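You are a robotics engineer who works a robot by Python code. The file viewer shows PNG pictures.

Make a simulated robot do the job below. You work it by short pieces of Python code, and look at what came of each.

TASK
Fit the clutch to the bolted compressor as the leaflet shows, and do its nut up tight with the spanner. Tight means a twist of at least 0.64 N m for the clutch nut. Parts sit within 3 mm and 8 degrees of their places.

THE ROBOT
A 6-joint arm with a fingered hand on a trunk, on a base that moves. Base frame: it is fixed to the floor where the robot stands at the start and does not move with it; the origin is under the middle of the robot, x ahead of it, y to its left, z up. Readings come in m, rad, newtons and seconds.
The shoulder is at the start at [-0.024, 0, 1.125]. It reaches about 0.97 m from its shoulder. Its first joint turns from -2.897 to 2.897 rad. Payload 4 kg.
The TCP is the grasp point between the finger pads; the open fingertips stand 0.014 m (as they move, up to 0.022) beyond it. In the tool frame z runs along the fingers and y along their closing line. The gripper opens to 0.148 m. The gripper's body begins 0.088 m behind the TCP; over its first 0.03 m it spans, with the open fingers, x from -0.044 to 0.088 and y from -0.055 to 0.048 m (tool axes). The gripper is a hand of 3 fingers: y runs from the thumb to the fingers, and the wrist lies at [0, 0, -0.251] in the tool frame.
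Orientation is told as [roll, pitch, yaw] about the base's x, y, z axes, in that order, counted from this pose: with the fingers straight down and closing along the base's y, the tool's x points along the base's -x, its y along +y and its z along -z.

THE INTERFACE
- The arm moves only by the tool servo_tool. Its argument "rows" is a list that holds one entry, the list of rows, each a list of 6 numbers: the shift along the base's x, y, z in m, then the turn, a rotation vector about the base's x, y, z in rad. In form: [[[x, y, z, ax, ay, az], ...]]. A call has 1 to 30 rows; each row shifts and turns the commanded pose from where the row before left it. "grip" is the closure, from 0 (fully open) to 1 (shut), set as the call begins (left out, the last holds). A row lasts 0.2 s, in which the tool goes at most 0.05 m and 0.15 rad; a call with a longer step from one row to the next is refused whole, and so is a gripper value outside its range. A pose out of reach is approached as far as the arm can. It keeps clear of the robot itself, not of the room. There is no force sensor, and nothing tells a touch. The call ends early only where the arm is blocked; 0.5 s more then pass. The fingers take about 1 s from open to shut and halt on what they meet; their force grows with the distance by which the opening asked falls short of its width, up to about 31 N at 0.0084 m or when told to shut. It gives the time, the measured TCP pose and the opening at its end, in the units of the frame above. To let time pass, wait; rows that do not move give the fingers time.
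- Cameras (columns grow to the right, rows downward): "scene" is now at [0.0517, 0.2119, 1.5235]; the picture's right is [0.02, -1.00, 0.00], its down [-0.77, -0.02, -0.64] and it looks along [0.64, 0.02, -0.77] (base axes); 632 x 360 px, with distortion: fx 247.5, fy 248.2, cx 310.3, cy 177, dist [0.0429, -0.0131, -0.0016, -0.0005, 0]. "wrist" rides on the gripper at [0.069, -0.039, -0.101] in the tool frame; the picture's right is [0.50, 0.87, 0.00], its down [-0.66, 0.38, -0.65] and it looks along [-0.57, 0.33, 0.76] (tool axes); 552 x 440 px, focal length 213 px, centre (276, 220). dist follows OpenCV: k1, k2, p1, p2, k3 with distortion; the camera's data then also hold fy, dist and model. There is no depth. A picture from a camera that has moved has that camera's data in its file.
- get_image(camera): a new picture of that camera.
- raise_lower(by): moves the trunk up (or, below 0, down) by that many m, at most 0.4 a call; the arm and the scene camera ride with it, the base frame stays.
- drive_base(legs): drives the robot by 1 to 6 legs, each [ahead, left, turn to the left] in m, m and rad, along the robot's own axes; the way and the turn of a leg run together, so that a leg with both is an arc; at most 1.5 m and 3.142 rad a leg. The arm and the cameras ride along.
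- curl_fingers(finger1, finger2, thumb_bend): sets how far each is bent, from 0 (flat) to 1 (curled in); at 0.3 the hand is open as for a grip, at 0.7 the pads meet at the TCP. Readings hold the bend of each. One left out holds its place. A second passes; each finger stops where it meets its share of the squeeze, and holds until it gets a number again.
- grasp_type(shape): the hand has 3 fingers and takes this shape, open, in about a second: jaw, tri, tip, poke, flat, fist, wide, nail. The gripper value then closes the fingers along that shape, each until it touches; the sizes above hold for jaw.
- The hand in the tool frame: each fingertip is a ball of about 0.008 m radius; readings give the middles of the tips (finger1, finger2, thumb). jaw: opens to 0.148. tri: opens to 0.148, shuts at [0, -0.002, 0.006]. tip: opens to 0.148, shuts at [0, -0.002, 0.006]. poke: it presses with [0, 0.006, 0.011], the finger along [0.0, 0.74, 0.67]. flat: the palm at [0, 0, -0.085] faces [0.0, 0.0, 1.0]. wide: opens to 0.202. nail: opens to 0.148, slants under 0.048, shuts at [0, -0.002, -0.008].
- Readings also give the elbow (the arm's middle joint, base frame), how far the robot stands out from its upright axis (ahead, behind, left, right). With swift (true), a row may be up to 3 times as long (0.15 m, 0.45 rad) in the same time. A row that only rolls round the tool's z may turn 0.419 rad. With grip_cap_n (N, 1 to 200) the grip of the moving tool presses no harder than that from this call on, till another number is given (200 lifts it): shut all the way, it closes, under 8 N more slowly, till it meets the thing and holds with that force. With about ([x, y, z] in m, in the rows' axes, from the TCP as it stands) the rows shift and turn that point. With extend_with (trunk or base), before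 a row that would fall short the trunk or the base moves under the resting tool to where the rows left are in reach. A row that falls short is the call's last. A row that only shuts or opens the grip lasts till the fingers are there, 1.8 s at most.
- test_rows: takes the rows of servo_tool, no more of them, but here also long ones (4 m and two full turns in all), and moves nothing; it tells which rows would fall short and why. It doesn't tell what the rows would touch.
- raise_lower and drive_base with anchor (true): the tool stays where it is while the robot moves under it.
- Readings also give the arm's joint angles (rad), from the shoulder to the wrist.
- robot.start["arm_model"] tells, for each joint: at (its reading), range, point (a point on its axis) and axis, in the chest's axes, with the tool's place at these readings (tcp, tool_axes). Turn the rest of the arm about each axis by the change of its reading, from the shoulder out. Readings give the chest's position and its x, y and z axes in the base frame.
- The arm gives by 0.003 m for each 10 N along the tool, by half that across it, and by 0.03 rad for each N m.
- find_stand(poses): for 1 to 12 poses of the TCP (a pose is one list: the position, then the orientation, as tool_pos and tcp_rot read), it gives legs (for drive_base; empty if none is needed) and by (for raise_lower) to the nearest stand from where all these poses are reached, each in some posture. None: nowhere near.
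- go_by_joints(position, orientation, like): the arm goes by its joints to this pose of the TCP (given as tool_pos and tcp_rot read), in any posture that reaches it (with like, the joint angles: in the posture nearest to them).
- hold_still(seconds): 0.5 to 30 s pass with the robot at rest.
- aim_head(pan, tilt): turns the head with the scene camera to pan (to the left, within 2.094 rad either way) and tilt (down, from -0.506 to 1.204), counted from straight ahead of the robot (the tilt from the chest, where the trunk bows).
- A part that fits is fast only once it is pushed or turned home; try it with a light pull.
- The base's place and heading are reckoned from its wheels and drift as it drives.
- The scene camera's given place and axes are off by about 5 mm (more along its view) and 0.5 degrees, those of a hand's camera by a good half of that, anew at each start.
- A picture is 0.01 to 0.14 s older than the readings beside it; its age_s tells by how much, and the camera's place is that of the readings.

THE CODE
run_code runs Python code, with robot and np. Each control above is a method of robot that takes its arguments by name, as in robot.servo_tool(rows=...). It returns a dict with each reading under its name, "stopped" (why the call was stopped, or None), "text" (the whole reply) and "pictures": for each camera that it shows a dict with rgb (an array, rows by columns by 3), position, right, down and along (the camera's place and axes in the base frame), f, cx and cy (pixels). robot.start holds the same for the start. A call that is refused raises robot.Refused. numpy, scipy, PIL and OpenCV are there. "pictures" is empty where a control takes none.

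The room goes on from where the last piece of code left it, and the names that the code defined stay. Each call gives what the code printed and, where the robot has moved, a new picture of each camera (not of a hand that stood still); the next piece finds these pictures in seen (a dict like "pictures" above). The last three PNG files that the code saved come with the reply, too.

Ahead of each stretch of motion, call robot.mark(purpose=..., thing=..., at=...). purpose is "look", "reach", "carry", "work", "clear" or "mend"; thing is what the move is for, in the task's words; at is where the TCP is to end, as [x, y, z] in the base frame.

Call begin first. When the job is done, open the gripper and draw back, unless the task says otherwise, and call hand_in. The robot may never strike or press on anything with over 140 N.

Request:
begin()

```text
The code runs in /workdir/runs/start0.
t: 0.0
tool_pos: [0.2976, -0.1755, 1.2761]
tcp_rot: [-0.001, -0.001, 0.0]
width: 0.1478
shape: jaw
bend: [0.3, 0.3, 0.3]
fingertips: [[0.0704, 0.041, 0.0058], [-0.0711, 0.0414, 0.006], [-0.0007, -0.0822, 0.0065]]
joint angles: [0.581, -0.162, 0.0, 1.658, 0.072, 1.534, -2.15]
elbow: [0.0032, 0.0099, 1.5]
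trunk travel left (down, up): [-0.275, 0.042]
robot x, y, heading: [0.0003, -0.0008, 0.001]
stands out: [0.381, 0.278, 0.333, 0.266]
chest position: [-0.0543, 0.0003, 1.1291]
chest axes: [[0.9912, 0.0, -0.1322], [0.0, 1.0, 0.0], [0.1322, 0.0, 0.9912]]
head pan, tilt: [0.024, 0.871]
at 0 s; pictures: scene, wrist
```

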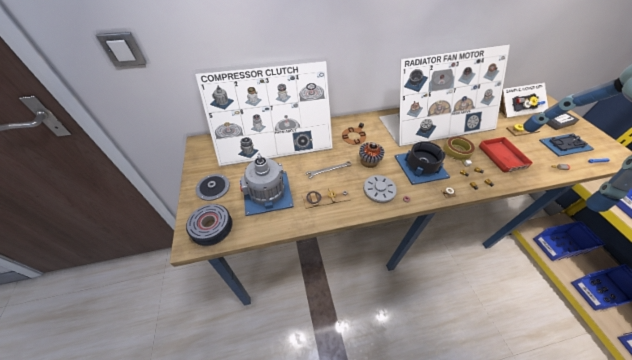

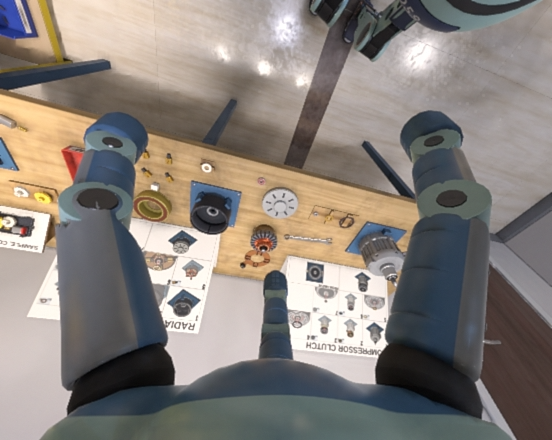

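```python
from PIL import Image
import cv2, json
print(robot.start.keys())
for k,v in robot.start.items():
    if k not in('pictures','text'): print(k,v)
for c,p in robot.start['pictures'].items():
    print(c,{k:v for k,v in p.items() if k!='rgb'})
s=robot.start['pictures']['scene']['rgb']
def crop(img,x0,y0,x1,y1,sc,name):
    Image.fromarray(img).crop((x0,y0,x1,y1)).resize((int((x1-x0)*sc),int((y1-y0)*sc)),Image.BICUBIC).save(name)
crop(s,180,50,350,180,7,'a.png')
crop(s,170,140,430,260,5,'b.png')
```

```text
dict_keys(['stopped', 'text', 't', 'tool_pos', 'tcp_rot', 'width', 'shape', 'bend', 'fingertips', 'joint angles', 'elbow', 'trunk travel left (down, up)', 'robot x, y, heading', 'stands out', 'chest position', 'chest axes', 'head pan, tilt', 'pictures', 'arm_model'])
stopped None
t 0.0
tool_pos [0.2976, -0.1755, 1.2761]
tcp_rot [-0.001, -0.001, 0.0]
width 0.1478
shape jaw
bend [0.3, 0.3, 0.3]
fingertips [[0.0704, 0.041, 0.0058], [-0.0711, 0.0414, 0.006], [-0.0007, -0.0822, 0.0065]]
joint angles [0.581, -0.162, 0.0, 1.658, 0.072, 1.534, -2.15]
elbow [0.0032, 0.0099, 1.5]
trunk travel left (down, up) [-0.275, 0.042]
robot x, y, heading [0.0003, -0.0008, 0.001]
stands out [0.381, 0.278, 0.333, 0.266]
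chest position [-0.0543, 0.0003, 1.1291]
chest axes [[0.9912, 0.0, -0.1322], [0.0, 1.0, 0.0], [0.1322, 0.0, 0.9912]]
head pan, tilt [0.024, 0.871]
arm_model {'at': [0.58172, -0.16214, 0.0, 1.65806, 0.07243, 1.53432, -2.15042], 'range': [[-2.86234, 2.86234], [-1.46608, 2.05949], [0.0, 0.0], [0.03491, 2.56563], [-2.86234, 2.86234], [-2.00713, 2.00713], [-3.00197, 3.00197]], 'point': [[0.03, 0.0, -0.1675], [0.03, 0.0, 0.0], [0.0149, 0.01, 0.1108], [0.0109, 0.0126, 0.3756], [0.1006, -0.0464, 0.4218], [0.2964, -0.1752, 0.4394], [0.3057, -0.1753, 0.37]], 'axis': [[0.0, 0.0, -1.0], [0.5495, 0.8355, 0.0], [0.0, 0.0, 0.0], [0.5495, 0.8355, 0.0], [0.8331, -0.548, 0.0749], [0.5436, 0.8363, 0.0721], [0.1324, -0.0006, -0.9912]], 'slides': [False, False, False, False, False, False, False], 'tcp': [0.3296, -0.1754, 0.1909], 'tool_axes': [[-0.9912, 0.0007, -0.1324], [0.0008, 1.0, -0.0005], [0.1324, -0.0006, -0.9912]]}
scene {'position': array([0.0517, 0.2119, 1.5235]), 'right': array([ 0.0245, -0.9997,  0.    ]), 'down': array([-0.7651, -0.0188, -0.6437]), 'along': array([ 0.6435,  0.0158, -0.7653]), 'f': 247.5, 'cx': 310.3, 'cy': 177.0, 'fy': 248.2, 'dist': array([ 0.0429, -0.0131, -0.0016, -0.0005,  0.    ]), 'model': 'radial', 'age_s': 0.027}
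wrist {'position': array([ 0.23  , -0.2157,  1.3778]), 'right': array([-4.986e-01,  8.669e-01, -2.000e-04]), 'down': array([0.6557, 0.3774, 0.6539]), 'along': array([ 0.5669,  0.3259, -0.7565]), 'f': 213.4, 'cx': 276.0, 'cy': 220.0, 'age_s': 0.047}
at 0 s; pictures: a.png, b.png
```

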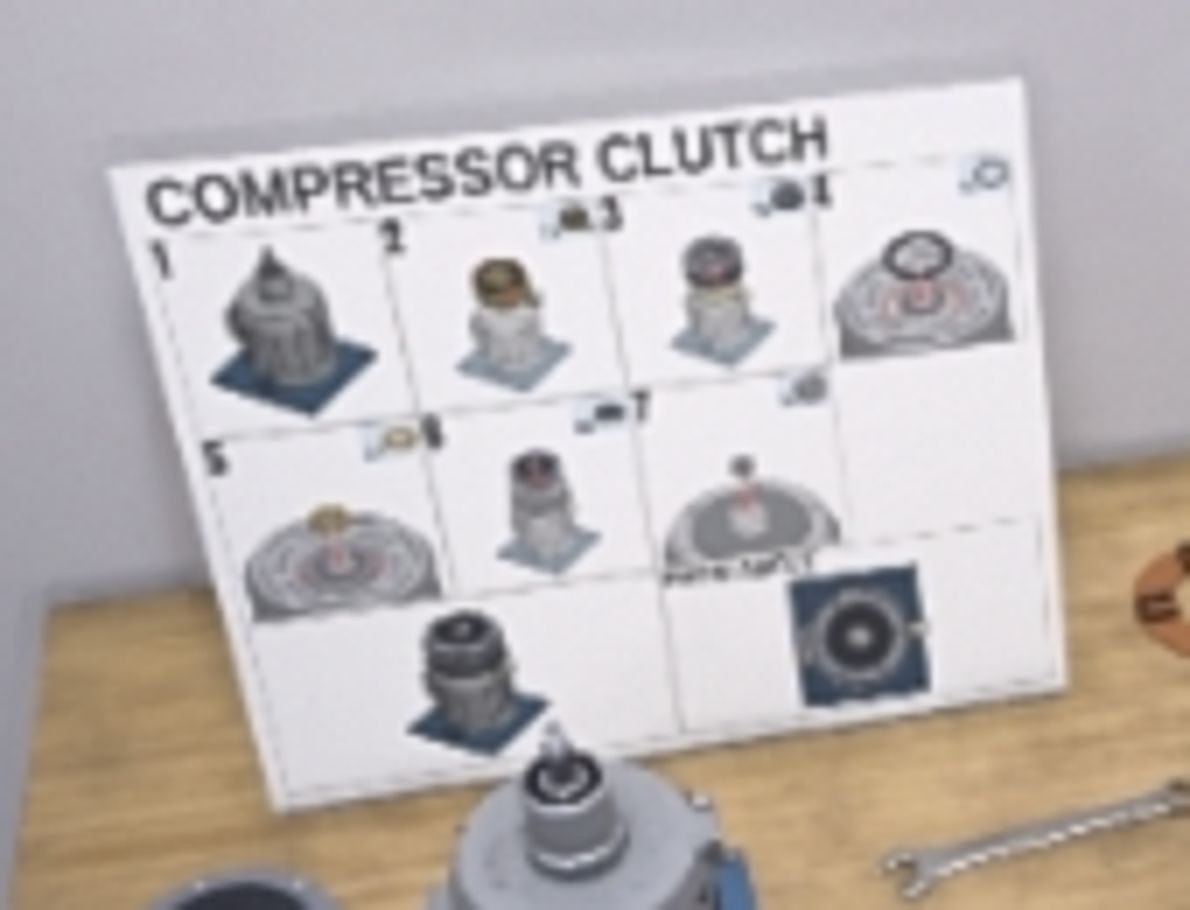

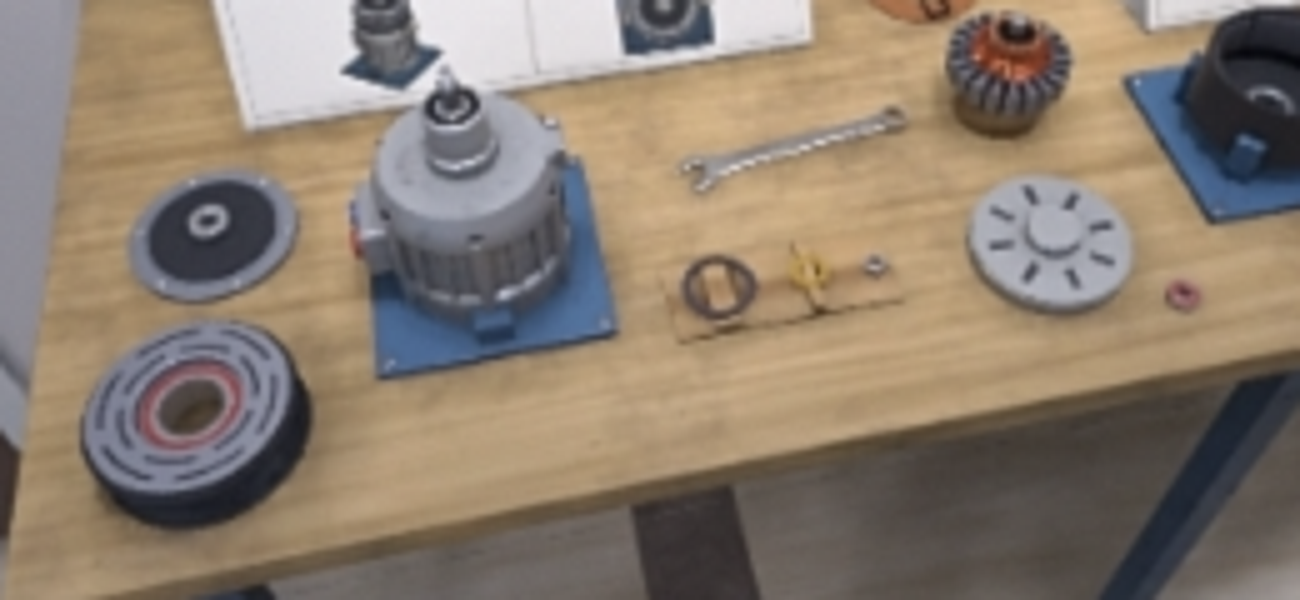

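```python
crop(s,380,30,632,220,5,'a.png')
w=robot.start['pictures']['wrist']['rgb']
im=Image.fromarray(w).crop((110,140,420,370)).rotate(180).resize((1240,920),Image.BICUBIC); im.save('b.png')
print(robot.start['text'])
```

```text
t: 0.0
tool_pos: [0.2976, -0.1755, 1.2761]
tcp_rot: [-0.001, -0.001, 0.0]
width: 0.1478
shape: jaw
bend: [0.3, 0.3, 0.3]
fingertips: [[0.0704, 0.041, 0.0058], [-0.0711, 0.0414, 0.006], [-0.0007, -0.0822, 0.0065]]
joint angles: [0.581, -0.162, 0.0, 1.658, 0.072, 1.534, -2.15]
elbow: [0.0032, 0.0099, 1.5]
trunk travel left (down, up): [-0.275, 0.042]
robot x, y, heading: [0.0003, -0.0008, 0.001]
stands out: [0.381, 0.278, 0.333, 0.266]
chest position: [-0.0543, 0.0003, 1.1291]
chest axes: [[0.9912, 0.0, -0.1322], [0.0, 1.0, 0.0], [0.1322, 0.0, 0.9912]]
head pan, tilt: [0.024, 0.871]
at 0 s; pictures: a.png, b.png
```

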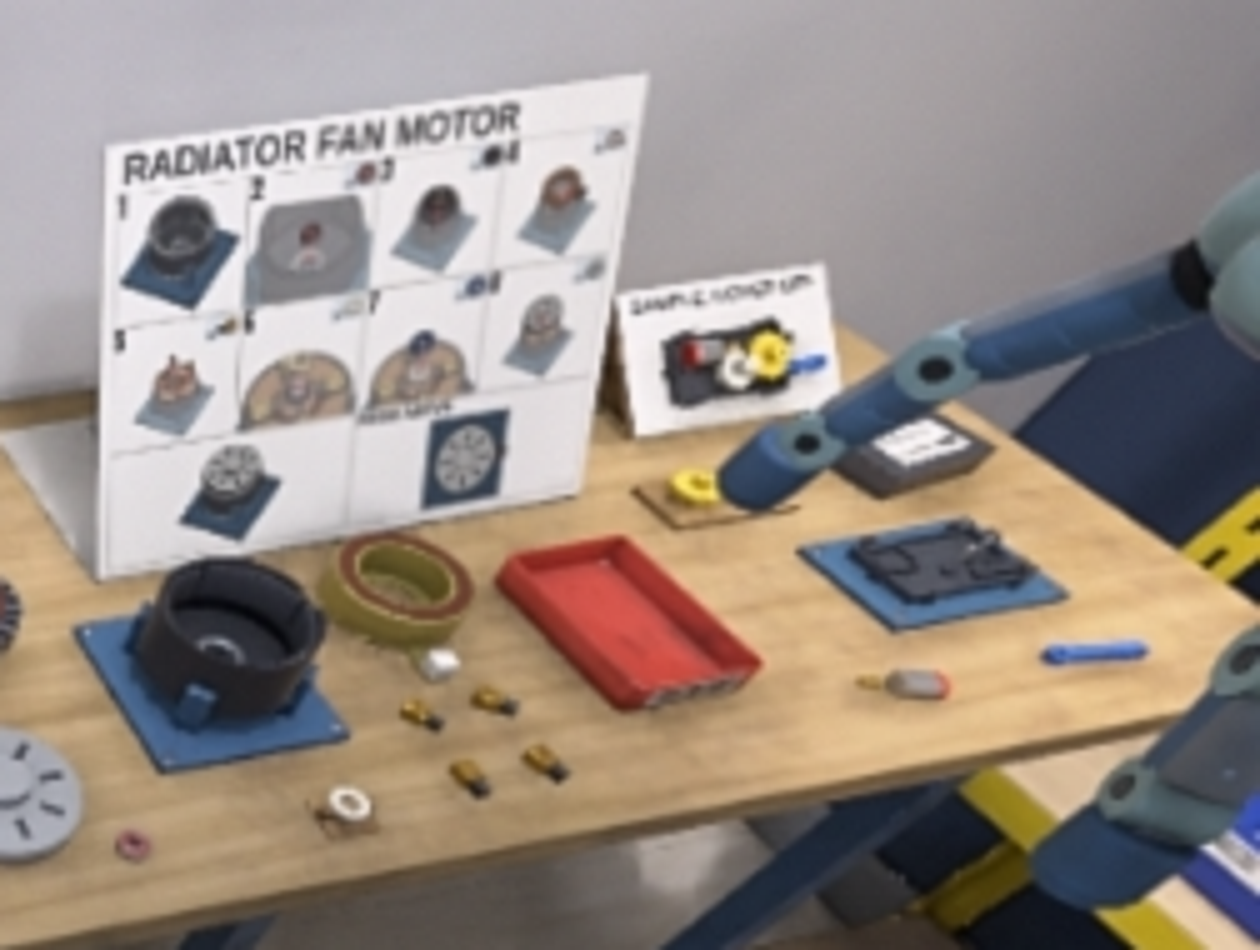

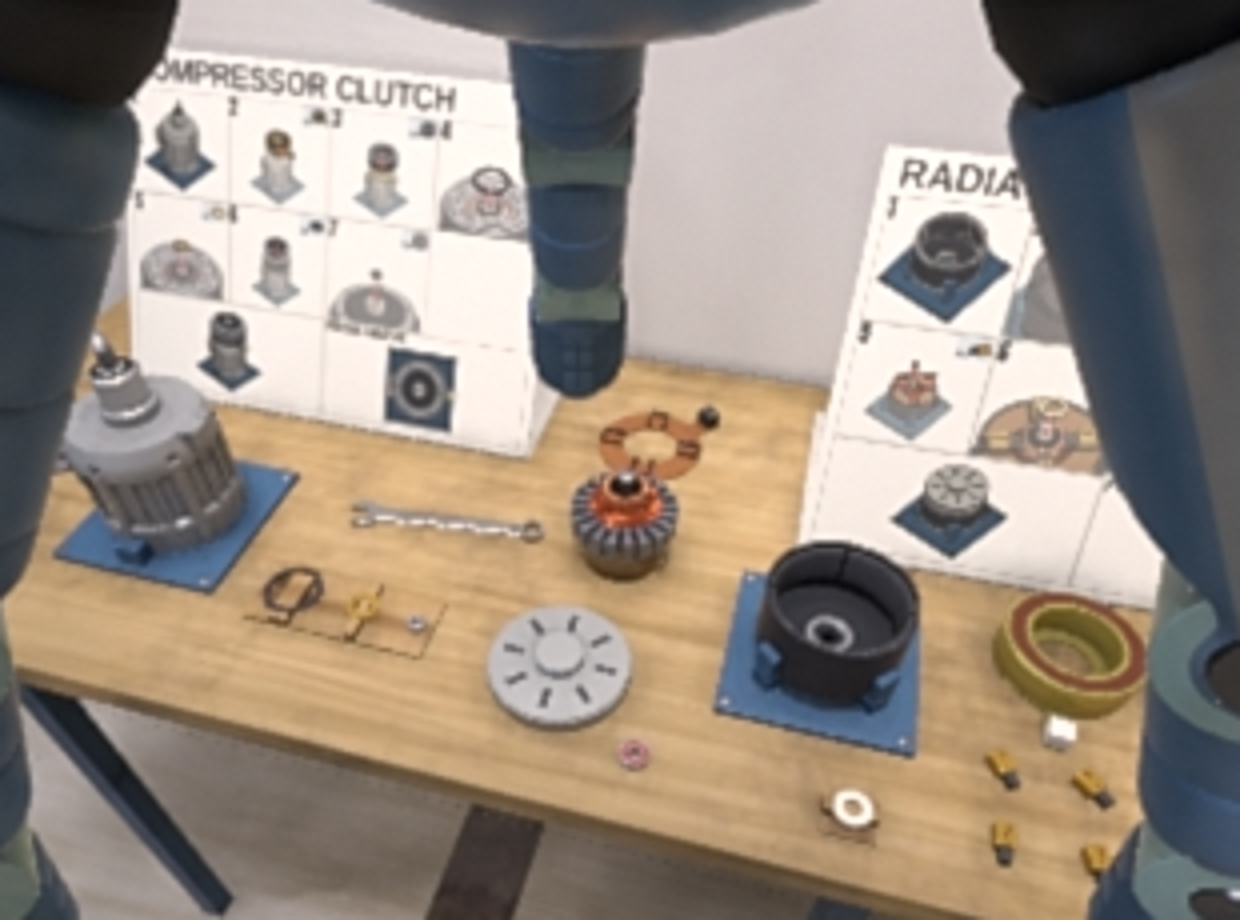

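```python
from scipy.spatial.transform import Rotation as Rot
from scipy.optimize import least_squares
np.set_printoptions(precision=4,suppress=True,linewidth=160)
def camR(p): 
    M=np.array([p['right'],p['down'],p['along']],float)
    U,_,Vt=np.linalg.svd(M); return U@Vt
def K(p): return np.array([[p['f'],0,p['cx']],[0,p.get('fy',p['f']),p['cy']],[0,0,1.]])
def ray(p,uv):
    d=np.array(p.get('dist',np.zeros(5)),float)
    n=cv2.undistortPoints(np.array([[uv]],float),K(p),d)[0,0]
    v=camR(p).T@np.array([n[0],n[1],1.]); return np.array(p['position'],float),v/np.linalg.norm(v)
def proj(p,X):
    X=np.atleast_2d(X).astype(float)
    Y=(X-p['position'])@camR(p).T
    d=np.array(p.get('dist',np.zeros(5)),float)
    uv,_=cv2.projectPoints(Y,np.zeros(3),np.zeros(3),K(p),d); return uv[:,0]
def onz(p,uv,z):
    o,v=ray(p,uv); return o+v*(z-o[2])/v[2]
def tri(*obs):
    A=np.zeros((3,3));b=np.zeros(3);R=[]
    for p,uv in obs:
        o,v=ray(p,uv);M=np.eye(3)-np.outer(v,v);A+=M;b+=M@o;R.append((o,M))
    X=np.linalg.solve(A,b);return X,[round(float(np.linalg.norm(M@(X-o))),4) for o,M in R]
S0=robot.start['pictures']['scene'];W0=robot.start['pictures']['wrist']
def wb(x,y): return (420-x/4-.5,370-y/4-.5)
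def sb(x,y): return (170+x/5-.5,140+y/5-.5)
def sa(x,y): return (380+x/5-.5,30+y/5-.5)
pts={'nut':(sb(876,265),wb(415,623)),'pink':(sb(1183,294),wb(633,754)),'platecorner':(sb(618,333),wb(208,590)),'platec2':(sb(378,378),wb(54,553)),'ring':(sb(719,287),wb(294,591)),'shafttip':(sb(445,72),wb(98,342)),'plug':(sa(438,662),wb(1059,732)),'coil':(sa(405,573),wb(1077,642)),'spanring':(sb(890,119),wb(531,531)),'fanplate':(sa(165,771),wb(715,710)),'leafBR':(sb(812,42),wb(530,457))}
for k,(a,b) in pts.items(): print(k,*tri((S0,a),(W0,b)))
```

```text
nut [0.5428 0.1083 0.8545] [0.0053, 0.0053]
pink [ 0.5293 -0.0941  0.846 ] [0.0063, 0.0063]
platecorner [0.4859 0.2769 0.8539] [0.0047, 0.0047]
platec2 [0.4513 0.4246 0.8515] [0.0042, 0.0042]
ring [0.5195 0.2127 0.8576] [0.0058, 0.0058]
shafttip [0.5419 0.3691 1.0272] [0.0062, 0.0062]
plug [ 0.7061 -0.3574  0.8394] [0.0059, 0.0059]
coil [ 0.7813 -0.3504  0.8593] [0.006, 0.006]
spanring [0.6848 0.0882 0.8455] [0.0054, 0.0054]
fanplate [ 0.5932 -0.1299  0.8448] [0.0057, 0.0057]
leafBR [0.7716 0.1437 0.8426] [0.0039, 0.0039]
at 0 s; pictures: none, as the robot has not moved
```

```python
for k,uv,z in [('FL',(171.5,262),.848),('Fmid',(316,233),.848),('Fr',(560,187),.848),('BL',(187,135),.848),('pulley',sb(190,405),.885),('plate',sb(210,225),.86),('spanopen',sb(700,173),.85),('spanring',sb(890,119),.85),('leafBL',sb(248,128),.848),('leafBR',sb(812,42),.848),('leg1',(245,303),0),('leg2',(390,268),0),('leg3',(487,245),0),('fan',sa(235,612),.91),('rack',(540,270),0.1),('shim',sb(810,268),.86)]:
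    print(k,onz(S0,uv,z))
print(tri((S0,(180+1022/7,50+78/7)),(W0,wb(530,90))))
poses=[[0.78,-0.35,0.87,0,0,0],[0.54,0.37,1.05,0,0,0],[0.38,0.5,0.87,0,0,0],[0.5,0.53,0.86,0,0,0],[0.54,0.11,0.86,0,0,0]]
print(robot.find_stand(poses=poses)['text'])
print(robot.find_stand(poses=poses[1:])['text'])
print(robot.find_stand(poses=poses[:1])['text'])
```

```text
FL [0.3069 0.5978 0.848 ]
Fmid [0.4016 0.2034 0.848 ]
Fr [ 0.5949 -0.6129  0.848 ]
BL [0.8311 0.7366 0.848 ]
pulley [0.4156 0.5207 0.885 ]
plate [0.5679 0.5598 0.86  ]
spanopen [0.6315 0.229  0.85  ]
spanring [0.6878 0.0889 0.85  ]
leafBL [0.6684 0.5638 0.848 ]
leafBR [0.7715 0.1442 0.848 ]
leg1 [0.4051 0.5856 0.    ]
leg2 [ 0.6197 -0.2614  0.    ]
leg3 [ 0.7886 -0.9081  0.    ]
fan [ 0.6917 -0.1799  0.91  ]
rack [ 0.5997 -1.0608  0.1   ]
shim [0.5417 0.1535 0.86  ]
(array([0.8558, 0.1815, 1.1386]), [0.0072, 0.0072])
legs: [[0.3, 0.0, 0.0]]
by: 0.0
legs: [[0.075, 0.15, 0.0]]
by: 0.0
legs: [[0.3, -0.075, 0.0]]
by: 0.0
at 0 s; pictures: scene, wrist
```

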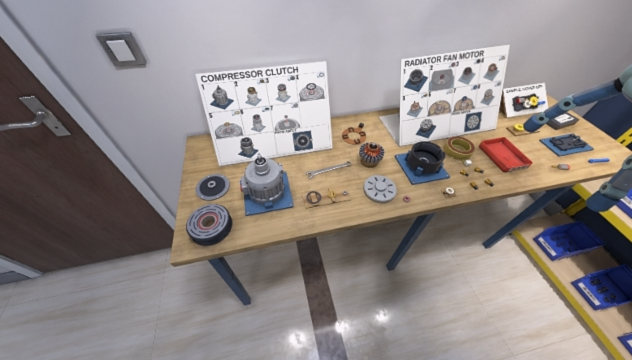

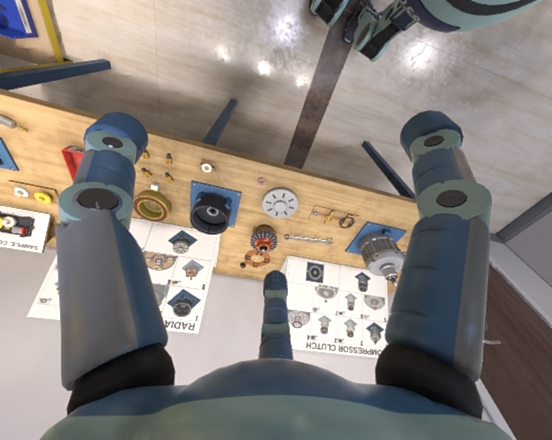

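```python
import time
def getp(cam):
    r=robot.get_image(camera=cam); return r['pictures'][cam]
def avg(cam,n=8):
    ps=[getp(cam) for _ in range(n)]
    p=dict(ps[-1]); st=np.array([q['rgb'] for q in ps],float); p['rgbf']=st.mean(0); p['rgb']=np.clip(p['rgbf'].round(),0,255).astype(np.uint8); p['sd']=st.std(0).mean(); return p
t0=time.time();S0a=avg('scene',6);print(time.time()-t0,S0a['sd'],S0a['position'])
def crop(img,x0,y0,x1,y1,sc,name,rot=0):
    im=Image.fromarray(img).crop((x0,y0,x1,y1)).resize((int((x1-x0)*sc),int((y1-y0)*sc)),Image.LANCZOS)
    if rot: im=im.rotate(rot,expand=True)
    im.save(name)
crop(S0a['rgb'],190,55,340,215,7,'a.png')
crop(W0['rgb'],280,0,552,120,4,'b.png')
```

```text
5.988781690597534 0.6636457920905509 [0.0517 0.2119 1.5235]
at 0 s; pictures: a.png, b.png
```

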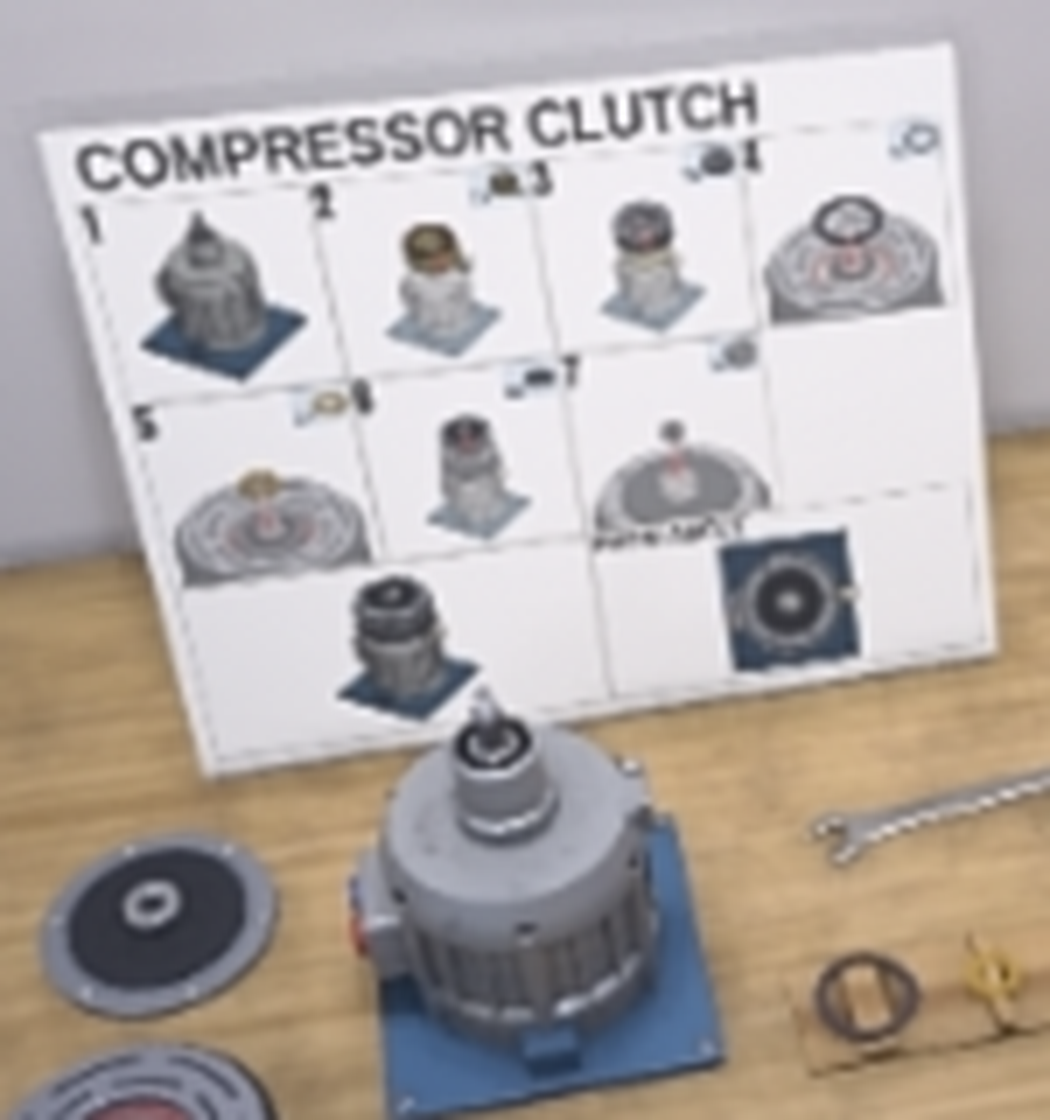

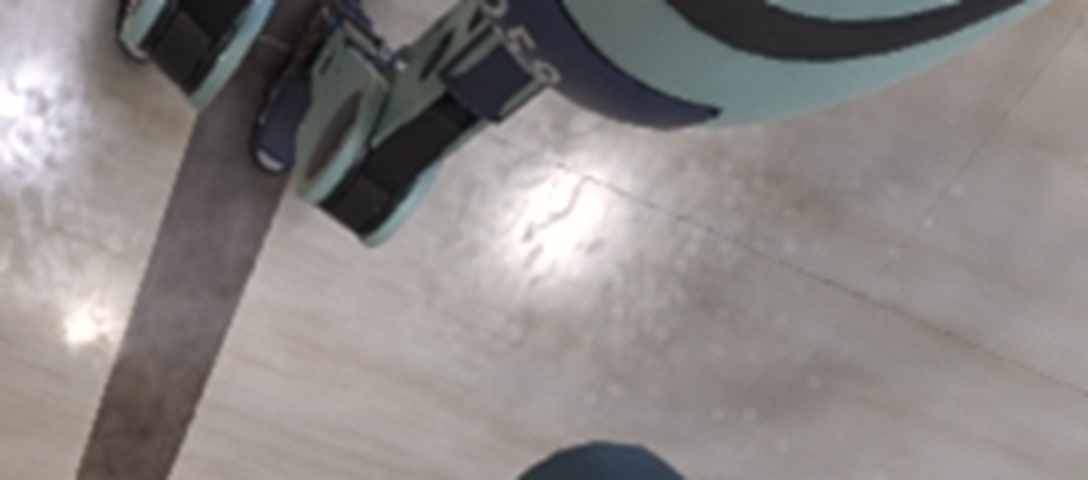

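```python
print(onz(W0,(373.75,61),0.02),onz(W0,(330,27),0.02))
for z in(.5,.7,.85,1.0): print(z,onz(W0,(460,31),z),onz(W0,(500,20),z))
AM=robot.start['arm_model']
def fk(q):
    # chest frame
    pts=[np.array(p) for p in AM['point']];ax=[np.array(a) for a in AM['axis']]
    R=np.eye(3);t=np.zeros(3);P=[]
    for i in range(7):
        P.append(R@pts[i]+t)
        if np.linalg.norm(ax[i])<.1: continue
        Ri=Rot.from_rotvec(ax[i]/np.linalg.norm(ax[i])*(q[i]-AM['at'][i])).as_matrix()
        t=R@(pts[i]-Ri@pts[i])+t;R=R@Ri
    return R@np.array(AM['tcp'])+t,R@np.array(AM['tool_axes']).T,P
print(fk(AM['at']))
help(robot.servo_tool)
print([a for a in dir(robot) if not a.startswith('_')])
```

```text
[0.0662 0.2666 0.02  ] [ 0.0766 -0.0103  0.02  ]
0.5 [-0.0616  0.2699  0.5   ] [-0.136   0.3496  0.5   ]
0.7 [0.0049 0.1593 0.7   ] [-0.0526  0.2208  0.7   ]
0.85 [0.0547 0.0763 0.85  ] [0.01   0.1242 0.85  ]
1.0 [ 0.1045 -0.0067  1.    ] [0.0725 0.0276 1.    ]
(array([ 0.3296, -0.1754,  0.1909]), array([[-0.9912,  0.0008,  0.1324],
       [ 0.0007,  1.    , -0.0006],
       [-0.1324, -0.0005, -0.9912]]), [array([ 0.03  ,  0.    , -0.1675]), array([0.03, 0.  , 0.  ]), array([0.0149, 0.01  , 0.1108]), array([0.0109, 0.0126, 0.3756]), array([ 0.1006, -0.0464,  0.4218]), array([ 0.2964, -0.1752,  0.4394]), array([ 0.3057, -0.1753,  0.37  ])])
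Help on function call in module __main__:

call(**given)

['Refused', 'start']
at 0 s; pictures: none, as the robot has not moved
```

```python
robot.mark(purpose="reach",thing="clutch coil (stand at the bench)",at=[0.561,-0.093,1.276])
r=robot.drive_base(legs=[[0.231,-0.018,0.234]])
print(r['text'])
```

```text
t: 2.1
tool_pos: [0.562, -0.0902, 1.2759]
tcp_rot: [0.002, -0.002, 0.233]
width: 0.1478
shape: jaw
bend: [0.3, 0.3, 0.3]
fingertips: [[0.0704, 0.041, 0.0058], [-0.0711, 0.0414, 0.006], [-0.0007, -0.0822, 0.0065]]
joint angles: [0.581, -0.162, 0.0, 1.658, 0.072, 1.534, -2.15]
elbow: [0.2362, 0.0257, 1.4985]
trunk travel left (down, up): [-0.275, 0.042]
robot x, y, heading: [0.2331, 0.0128, 0.231]
stands out: [0.381, 0.277, 0.332, 0.266]
chest position: [0.1784, -0.0015, 1.1291]
chest axes: [[0.9643, 0.2291, -0.1328], [-0.2311, 0.9729, 0.0001], [0.1293, 0.0306, 0.9911]]
head pan, tilt: [0.024, 0.871]
at 2 s; pictures: scene, wrist
```

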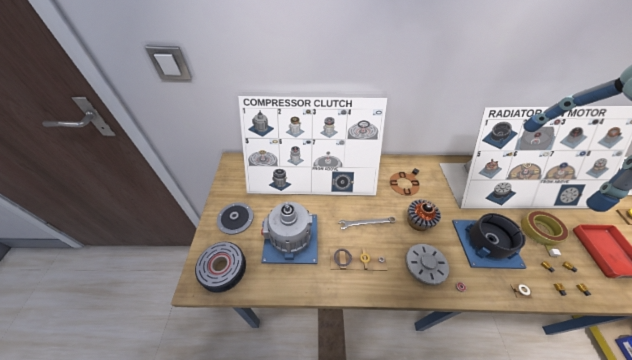

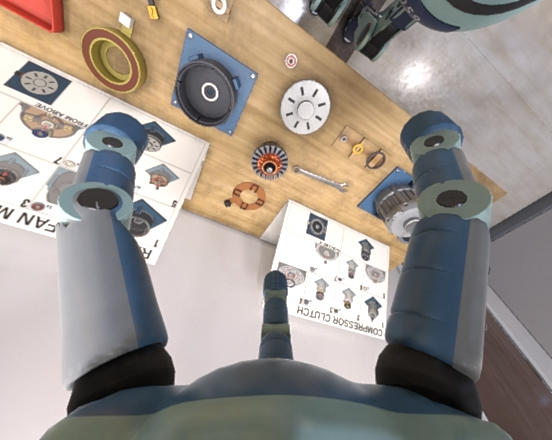

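```python
S1=avg('scene',5);W1=avg('wrist',5);R1=r
import pickle
def save(**k):
    for n,v in k.items(): pickle.dump(v,open(n+'.pkl','wb'))
save(S0=S0a,W0=W0,S1=S1,W1=W1)
crop(S1['rgb'],232,90,397,200,8,'a.png')
crop(S1['rgb'],185,185,405,300,6,'b.png')
crop(W1['rgb'],60,0,260,140,6,'c.png')
for p in(S1,W1):print({k:v for k,v in p.items() if k[:3]!='rgb'})
```

```text
{'position': array([0.2331, 0.2296, 1.5235]), 'right': array([ 0.2549, -0.967 , -0.0002]), 'down': array([-0.7406, -0.1951, -0.643 ]), 'along': array([ 0.6218,  0.164 , -0.7658]), 'f': 247.5, 'cx': 310.3, 'cy': 177.0, 'fy': 248.2, 'dist': array([ 0.0429, -0.0131, -0.0016, -0.0005,  0.    ]), 'model': 'radial', 'age_s': 0.026, 'sd': np.float64(0.6394203352132924)}
{'position': array([ 0.504 , -0.1464,  1.3765]), 'right': array([-0.6863,  0.7273,  0.0009]), 'down': array([0.5507, 0.5189, 0.6538]), 'along': array([ 0.4751,  0.4492, -0.7567]), 'f': 213.4, 'cx': 276.0, 'cy': 220.0, 'age_s': 0.046, 'sd': np.float64(2.863805323119111)}
at 2 s; pictures: a.png, b.png, c.png
```

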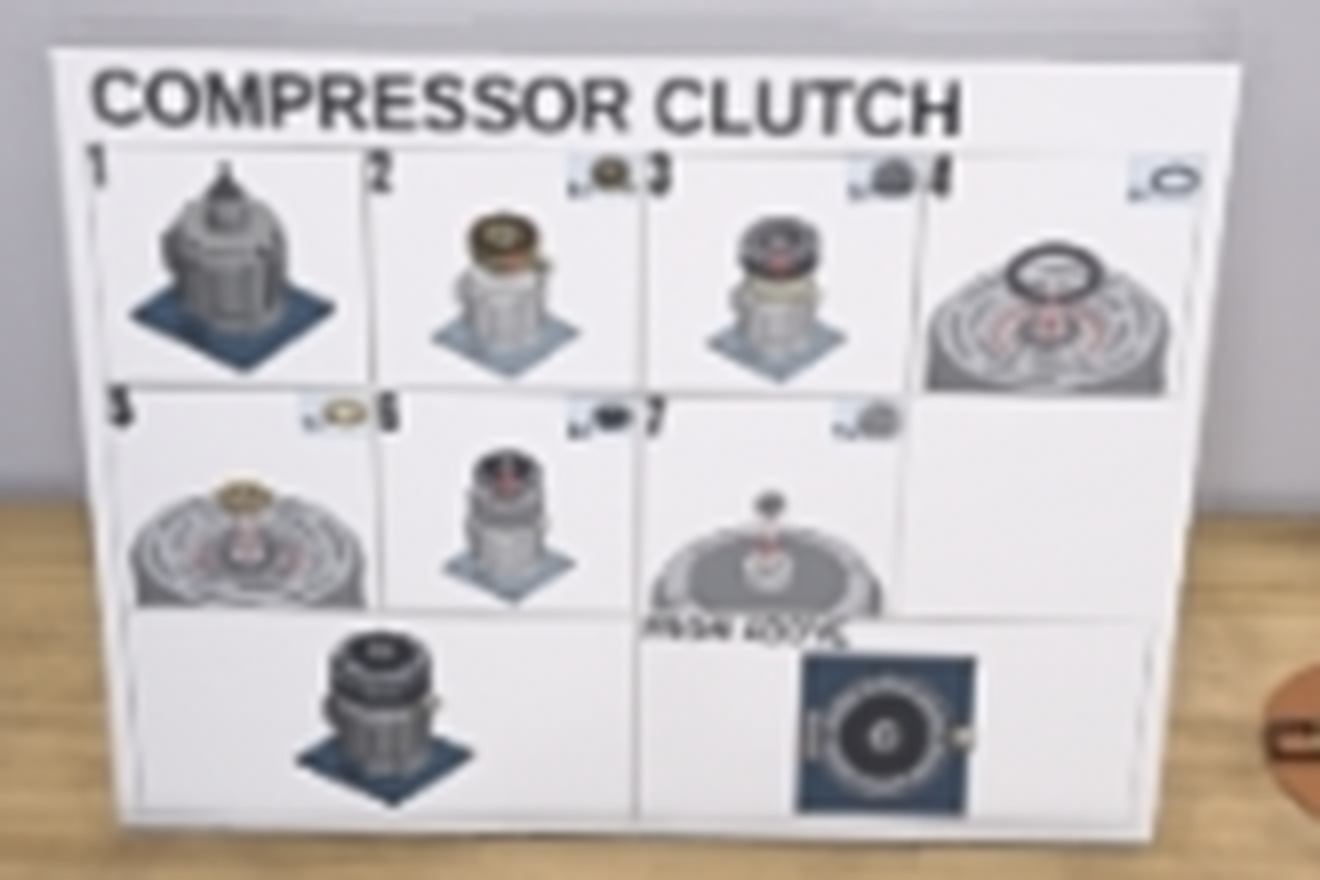

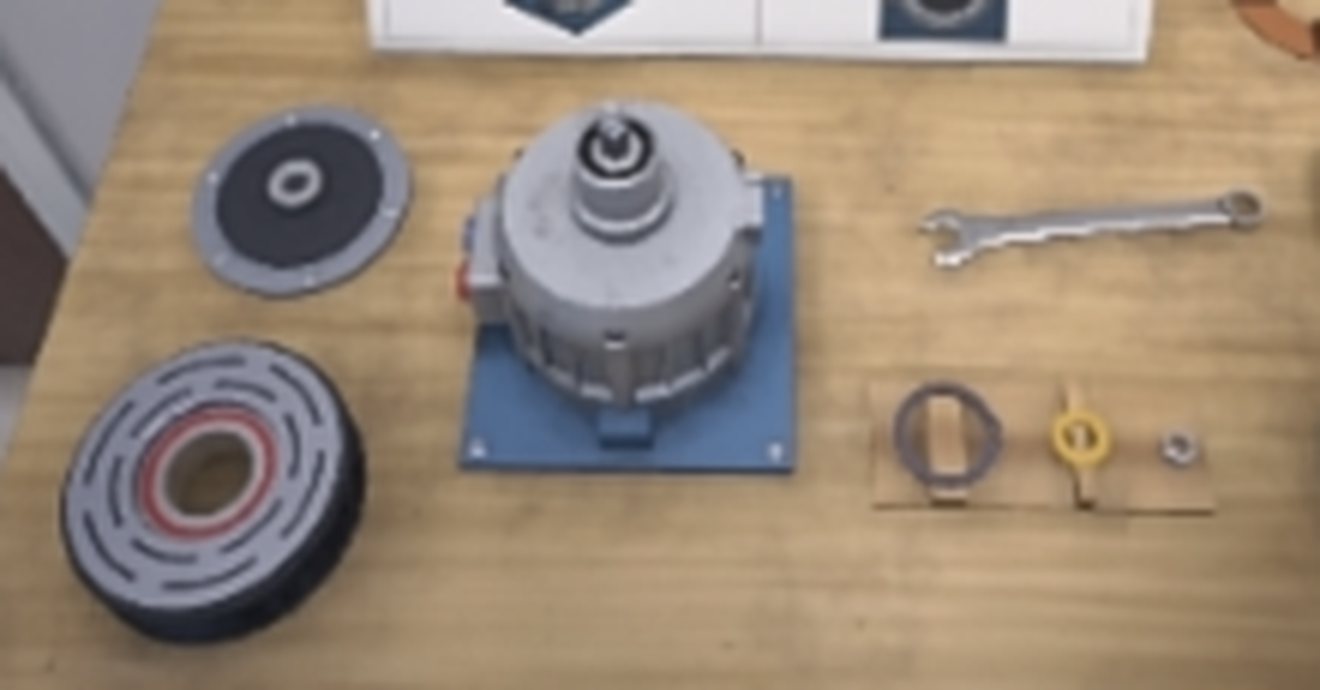

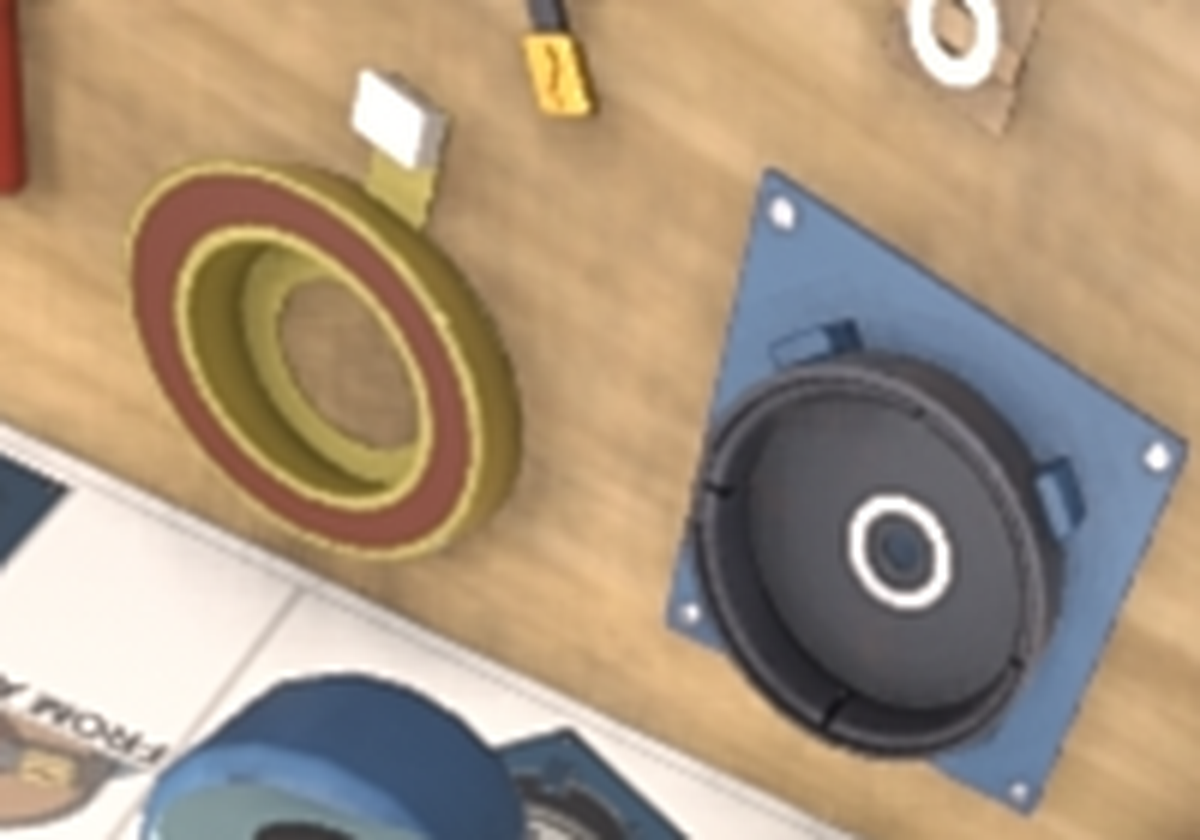

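```python
g=robot.get_image(camera='wrist');print(g['text'])
from PIL import ImageDraw
def zoom(p,x0,y0,x1,y1,sc,name,pts=None,curves=None,step=10,gain=1.0,gamma=1.0):
    img=p['rgb'] if isinstance(p,dict) else p
    if gamma!=1 or gain!=1: img=np.clip(255*(img/255.)**gamma*gain,0,255).astype(np.uint8)
    im=Image.fromarray(img).crop((x0,y0,x1,y1)).resize((int((x1-x0)*sc),int((y1-y0)*sc)),Image.BICUBIC)
    d=ImageDraw.Draw(im)
    T=lambda u,v:((u-x0+.5)*sc,(v-y0+.5)*sc)
    for x in range((x0//step+1)*step,x1,step):
        X=T(x,0)[0];d.line([(X,0),(X,6)],fill=(0,255,255));d.text((X+2,6),str(x),fill=(0,255,255))
    for y in range((y0//step+1)*step,y1,step):
        Y=T(0,y)[1];d.line([(0,Y),(6,Y)],fill=(0,255,255));d.text((8,Y-5),str(y),fill=(0,255,255))
    cols=[(0,255,0),(255,0,255),(255,255,0),(0,200,255),(255,80,0),(255,255,255)]
    for i,c in enumerate(curves or []):
        for u,v in c:
            X,Y=T(u,v);d.ellipse([X-1,Y-1,X+1,Y+1],fill=cols[i%6])
    for u,v in (pts if pts is not None else []):
        X,Y=T(u,v);d.line([(X-5,Y),(X+5,Y)],fill=(255,0,0));d.line([(X,Y-5),(X,Y+5)],fill=(255,0,0))
    im.save(name);return im
zoom(S1,395,160,595,305,6,'a.png')
zoom(W1,260,40,430,250,5,'b.png')
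zoom(S0a,330,110,520,215,6,'c.png')
```

```text
taken
at 2 s; pictures: a.png, b.png, c.png
```

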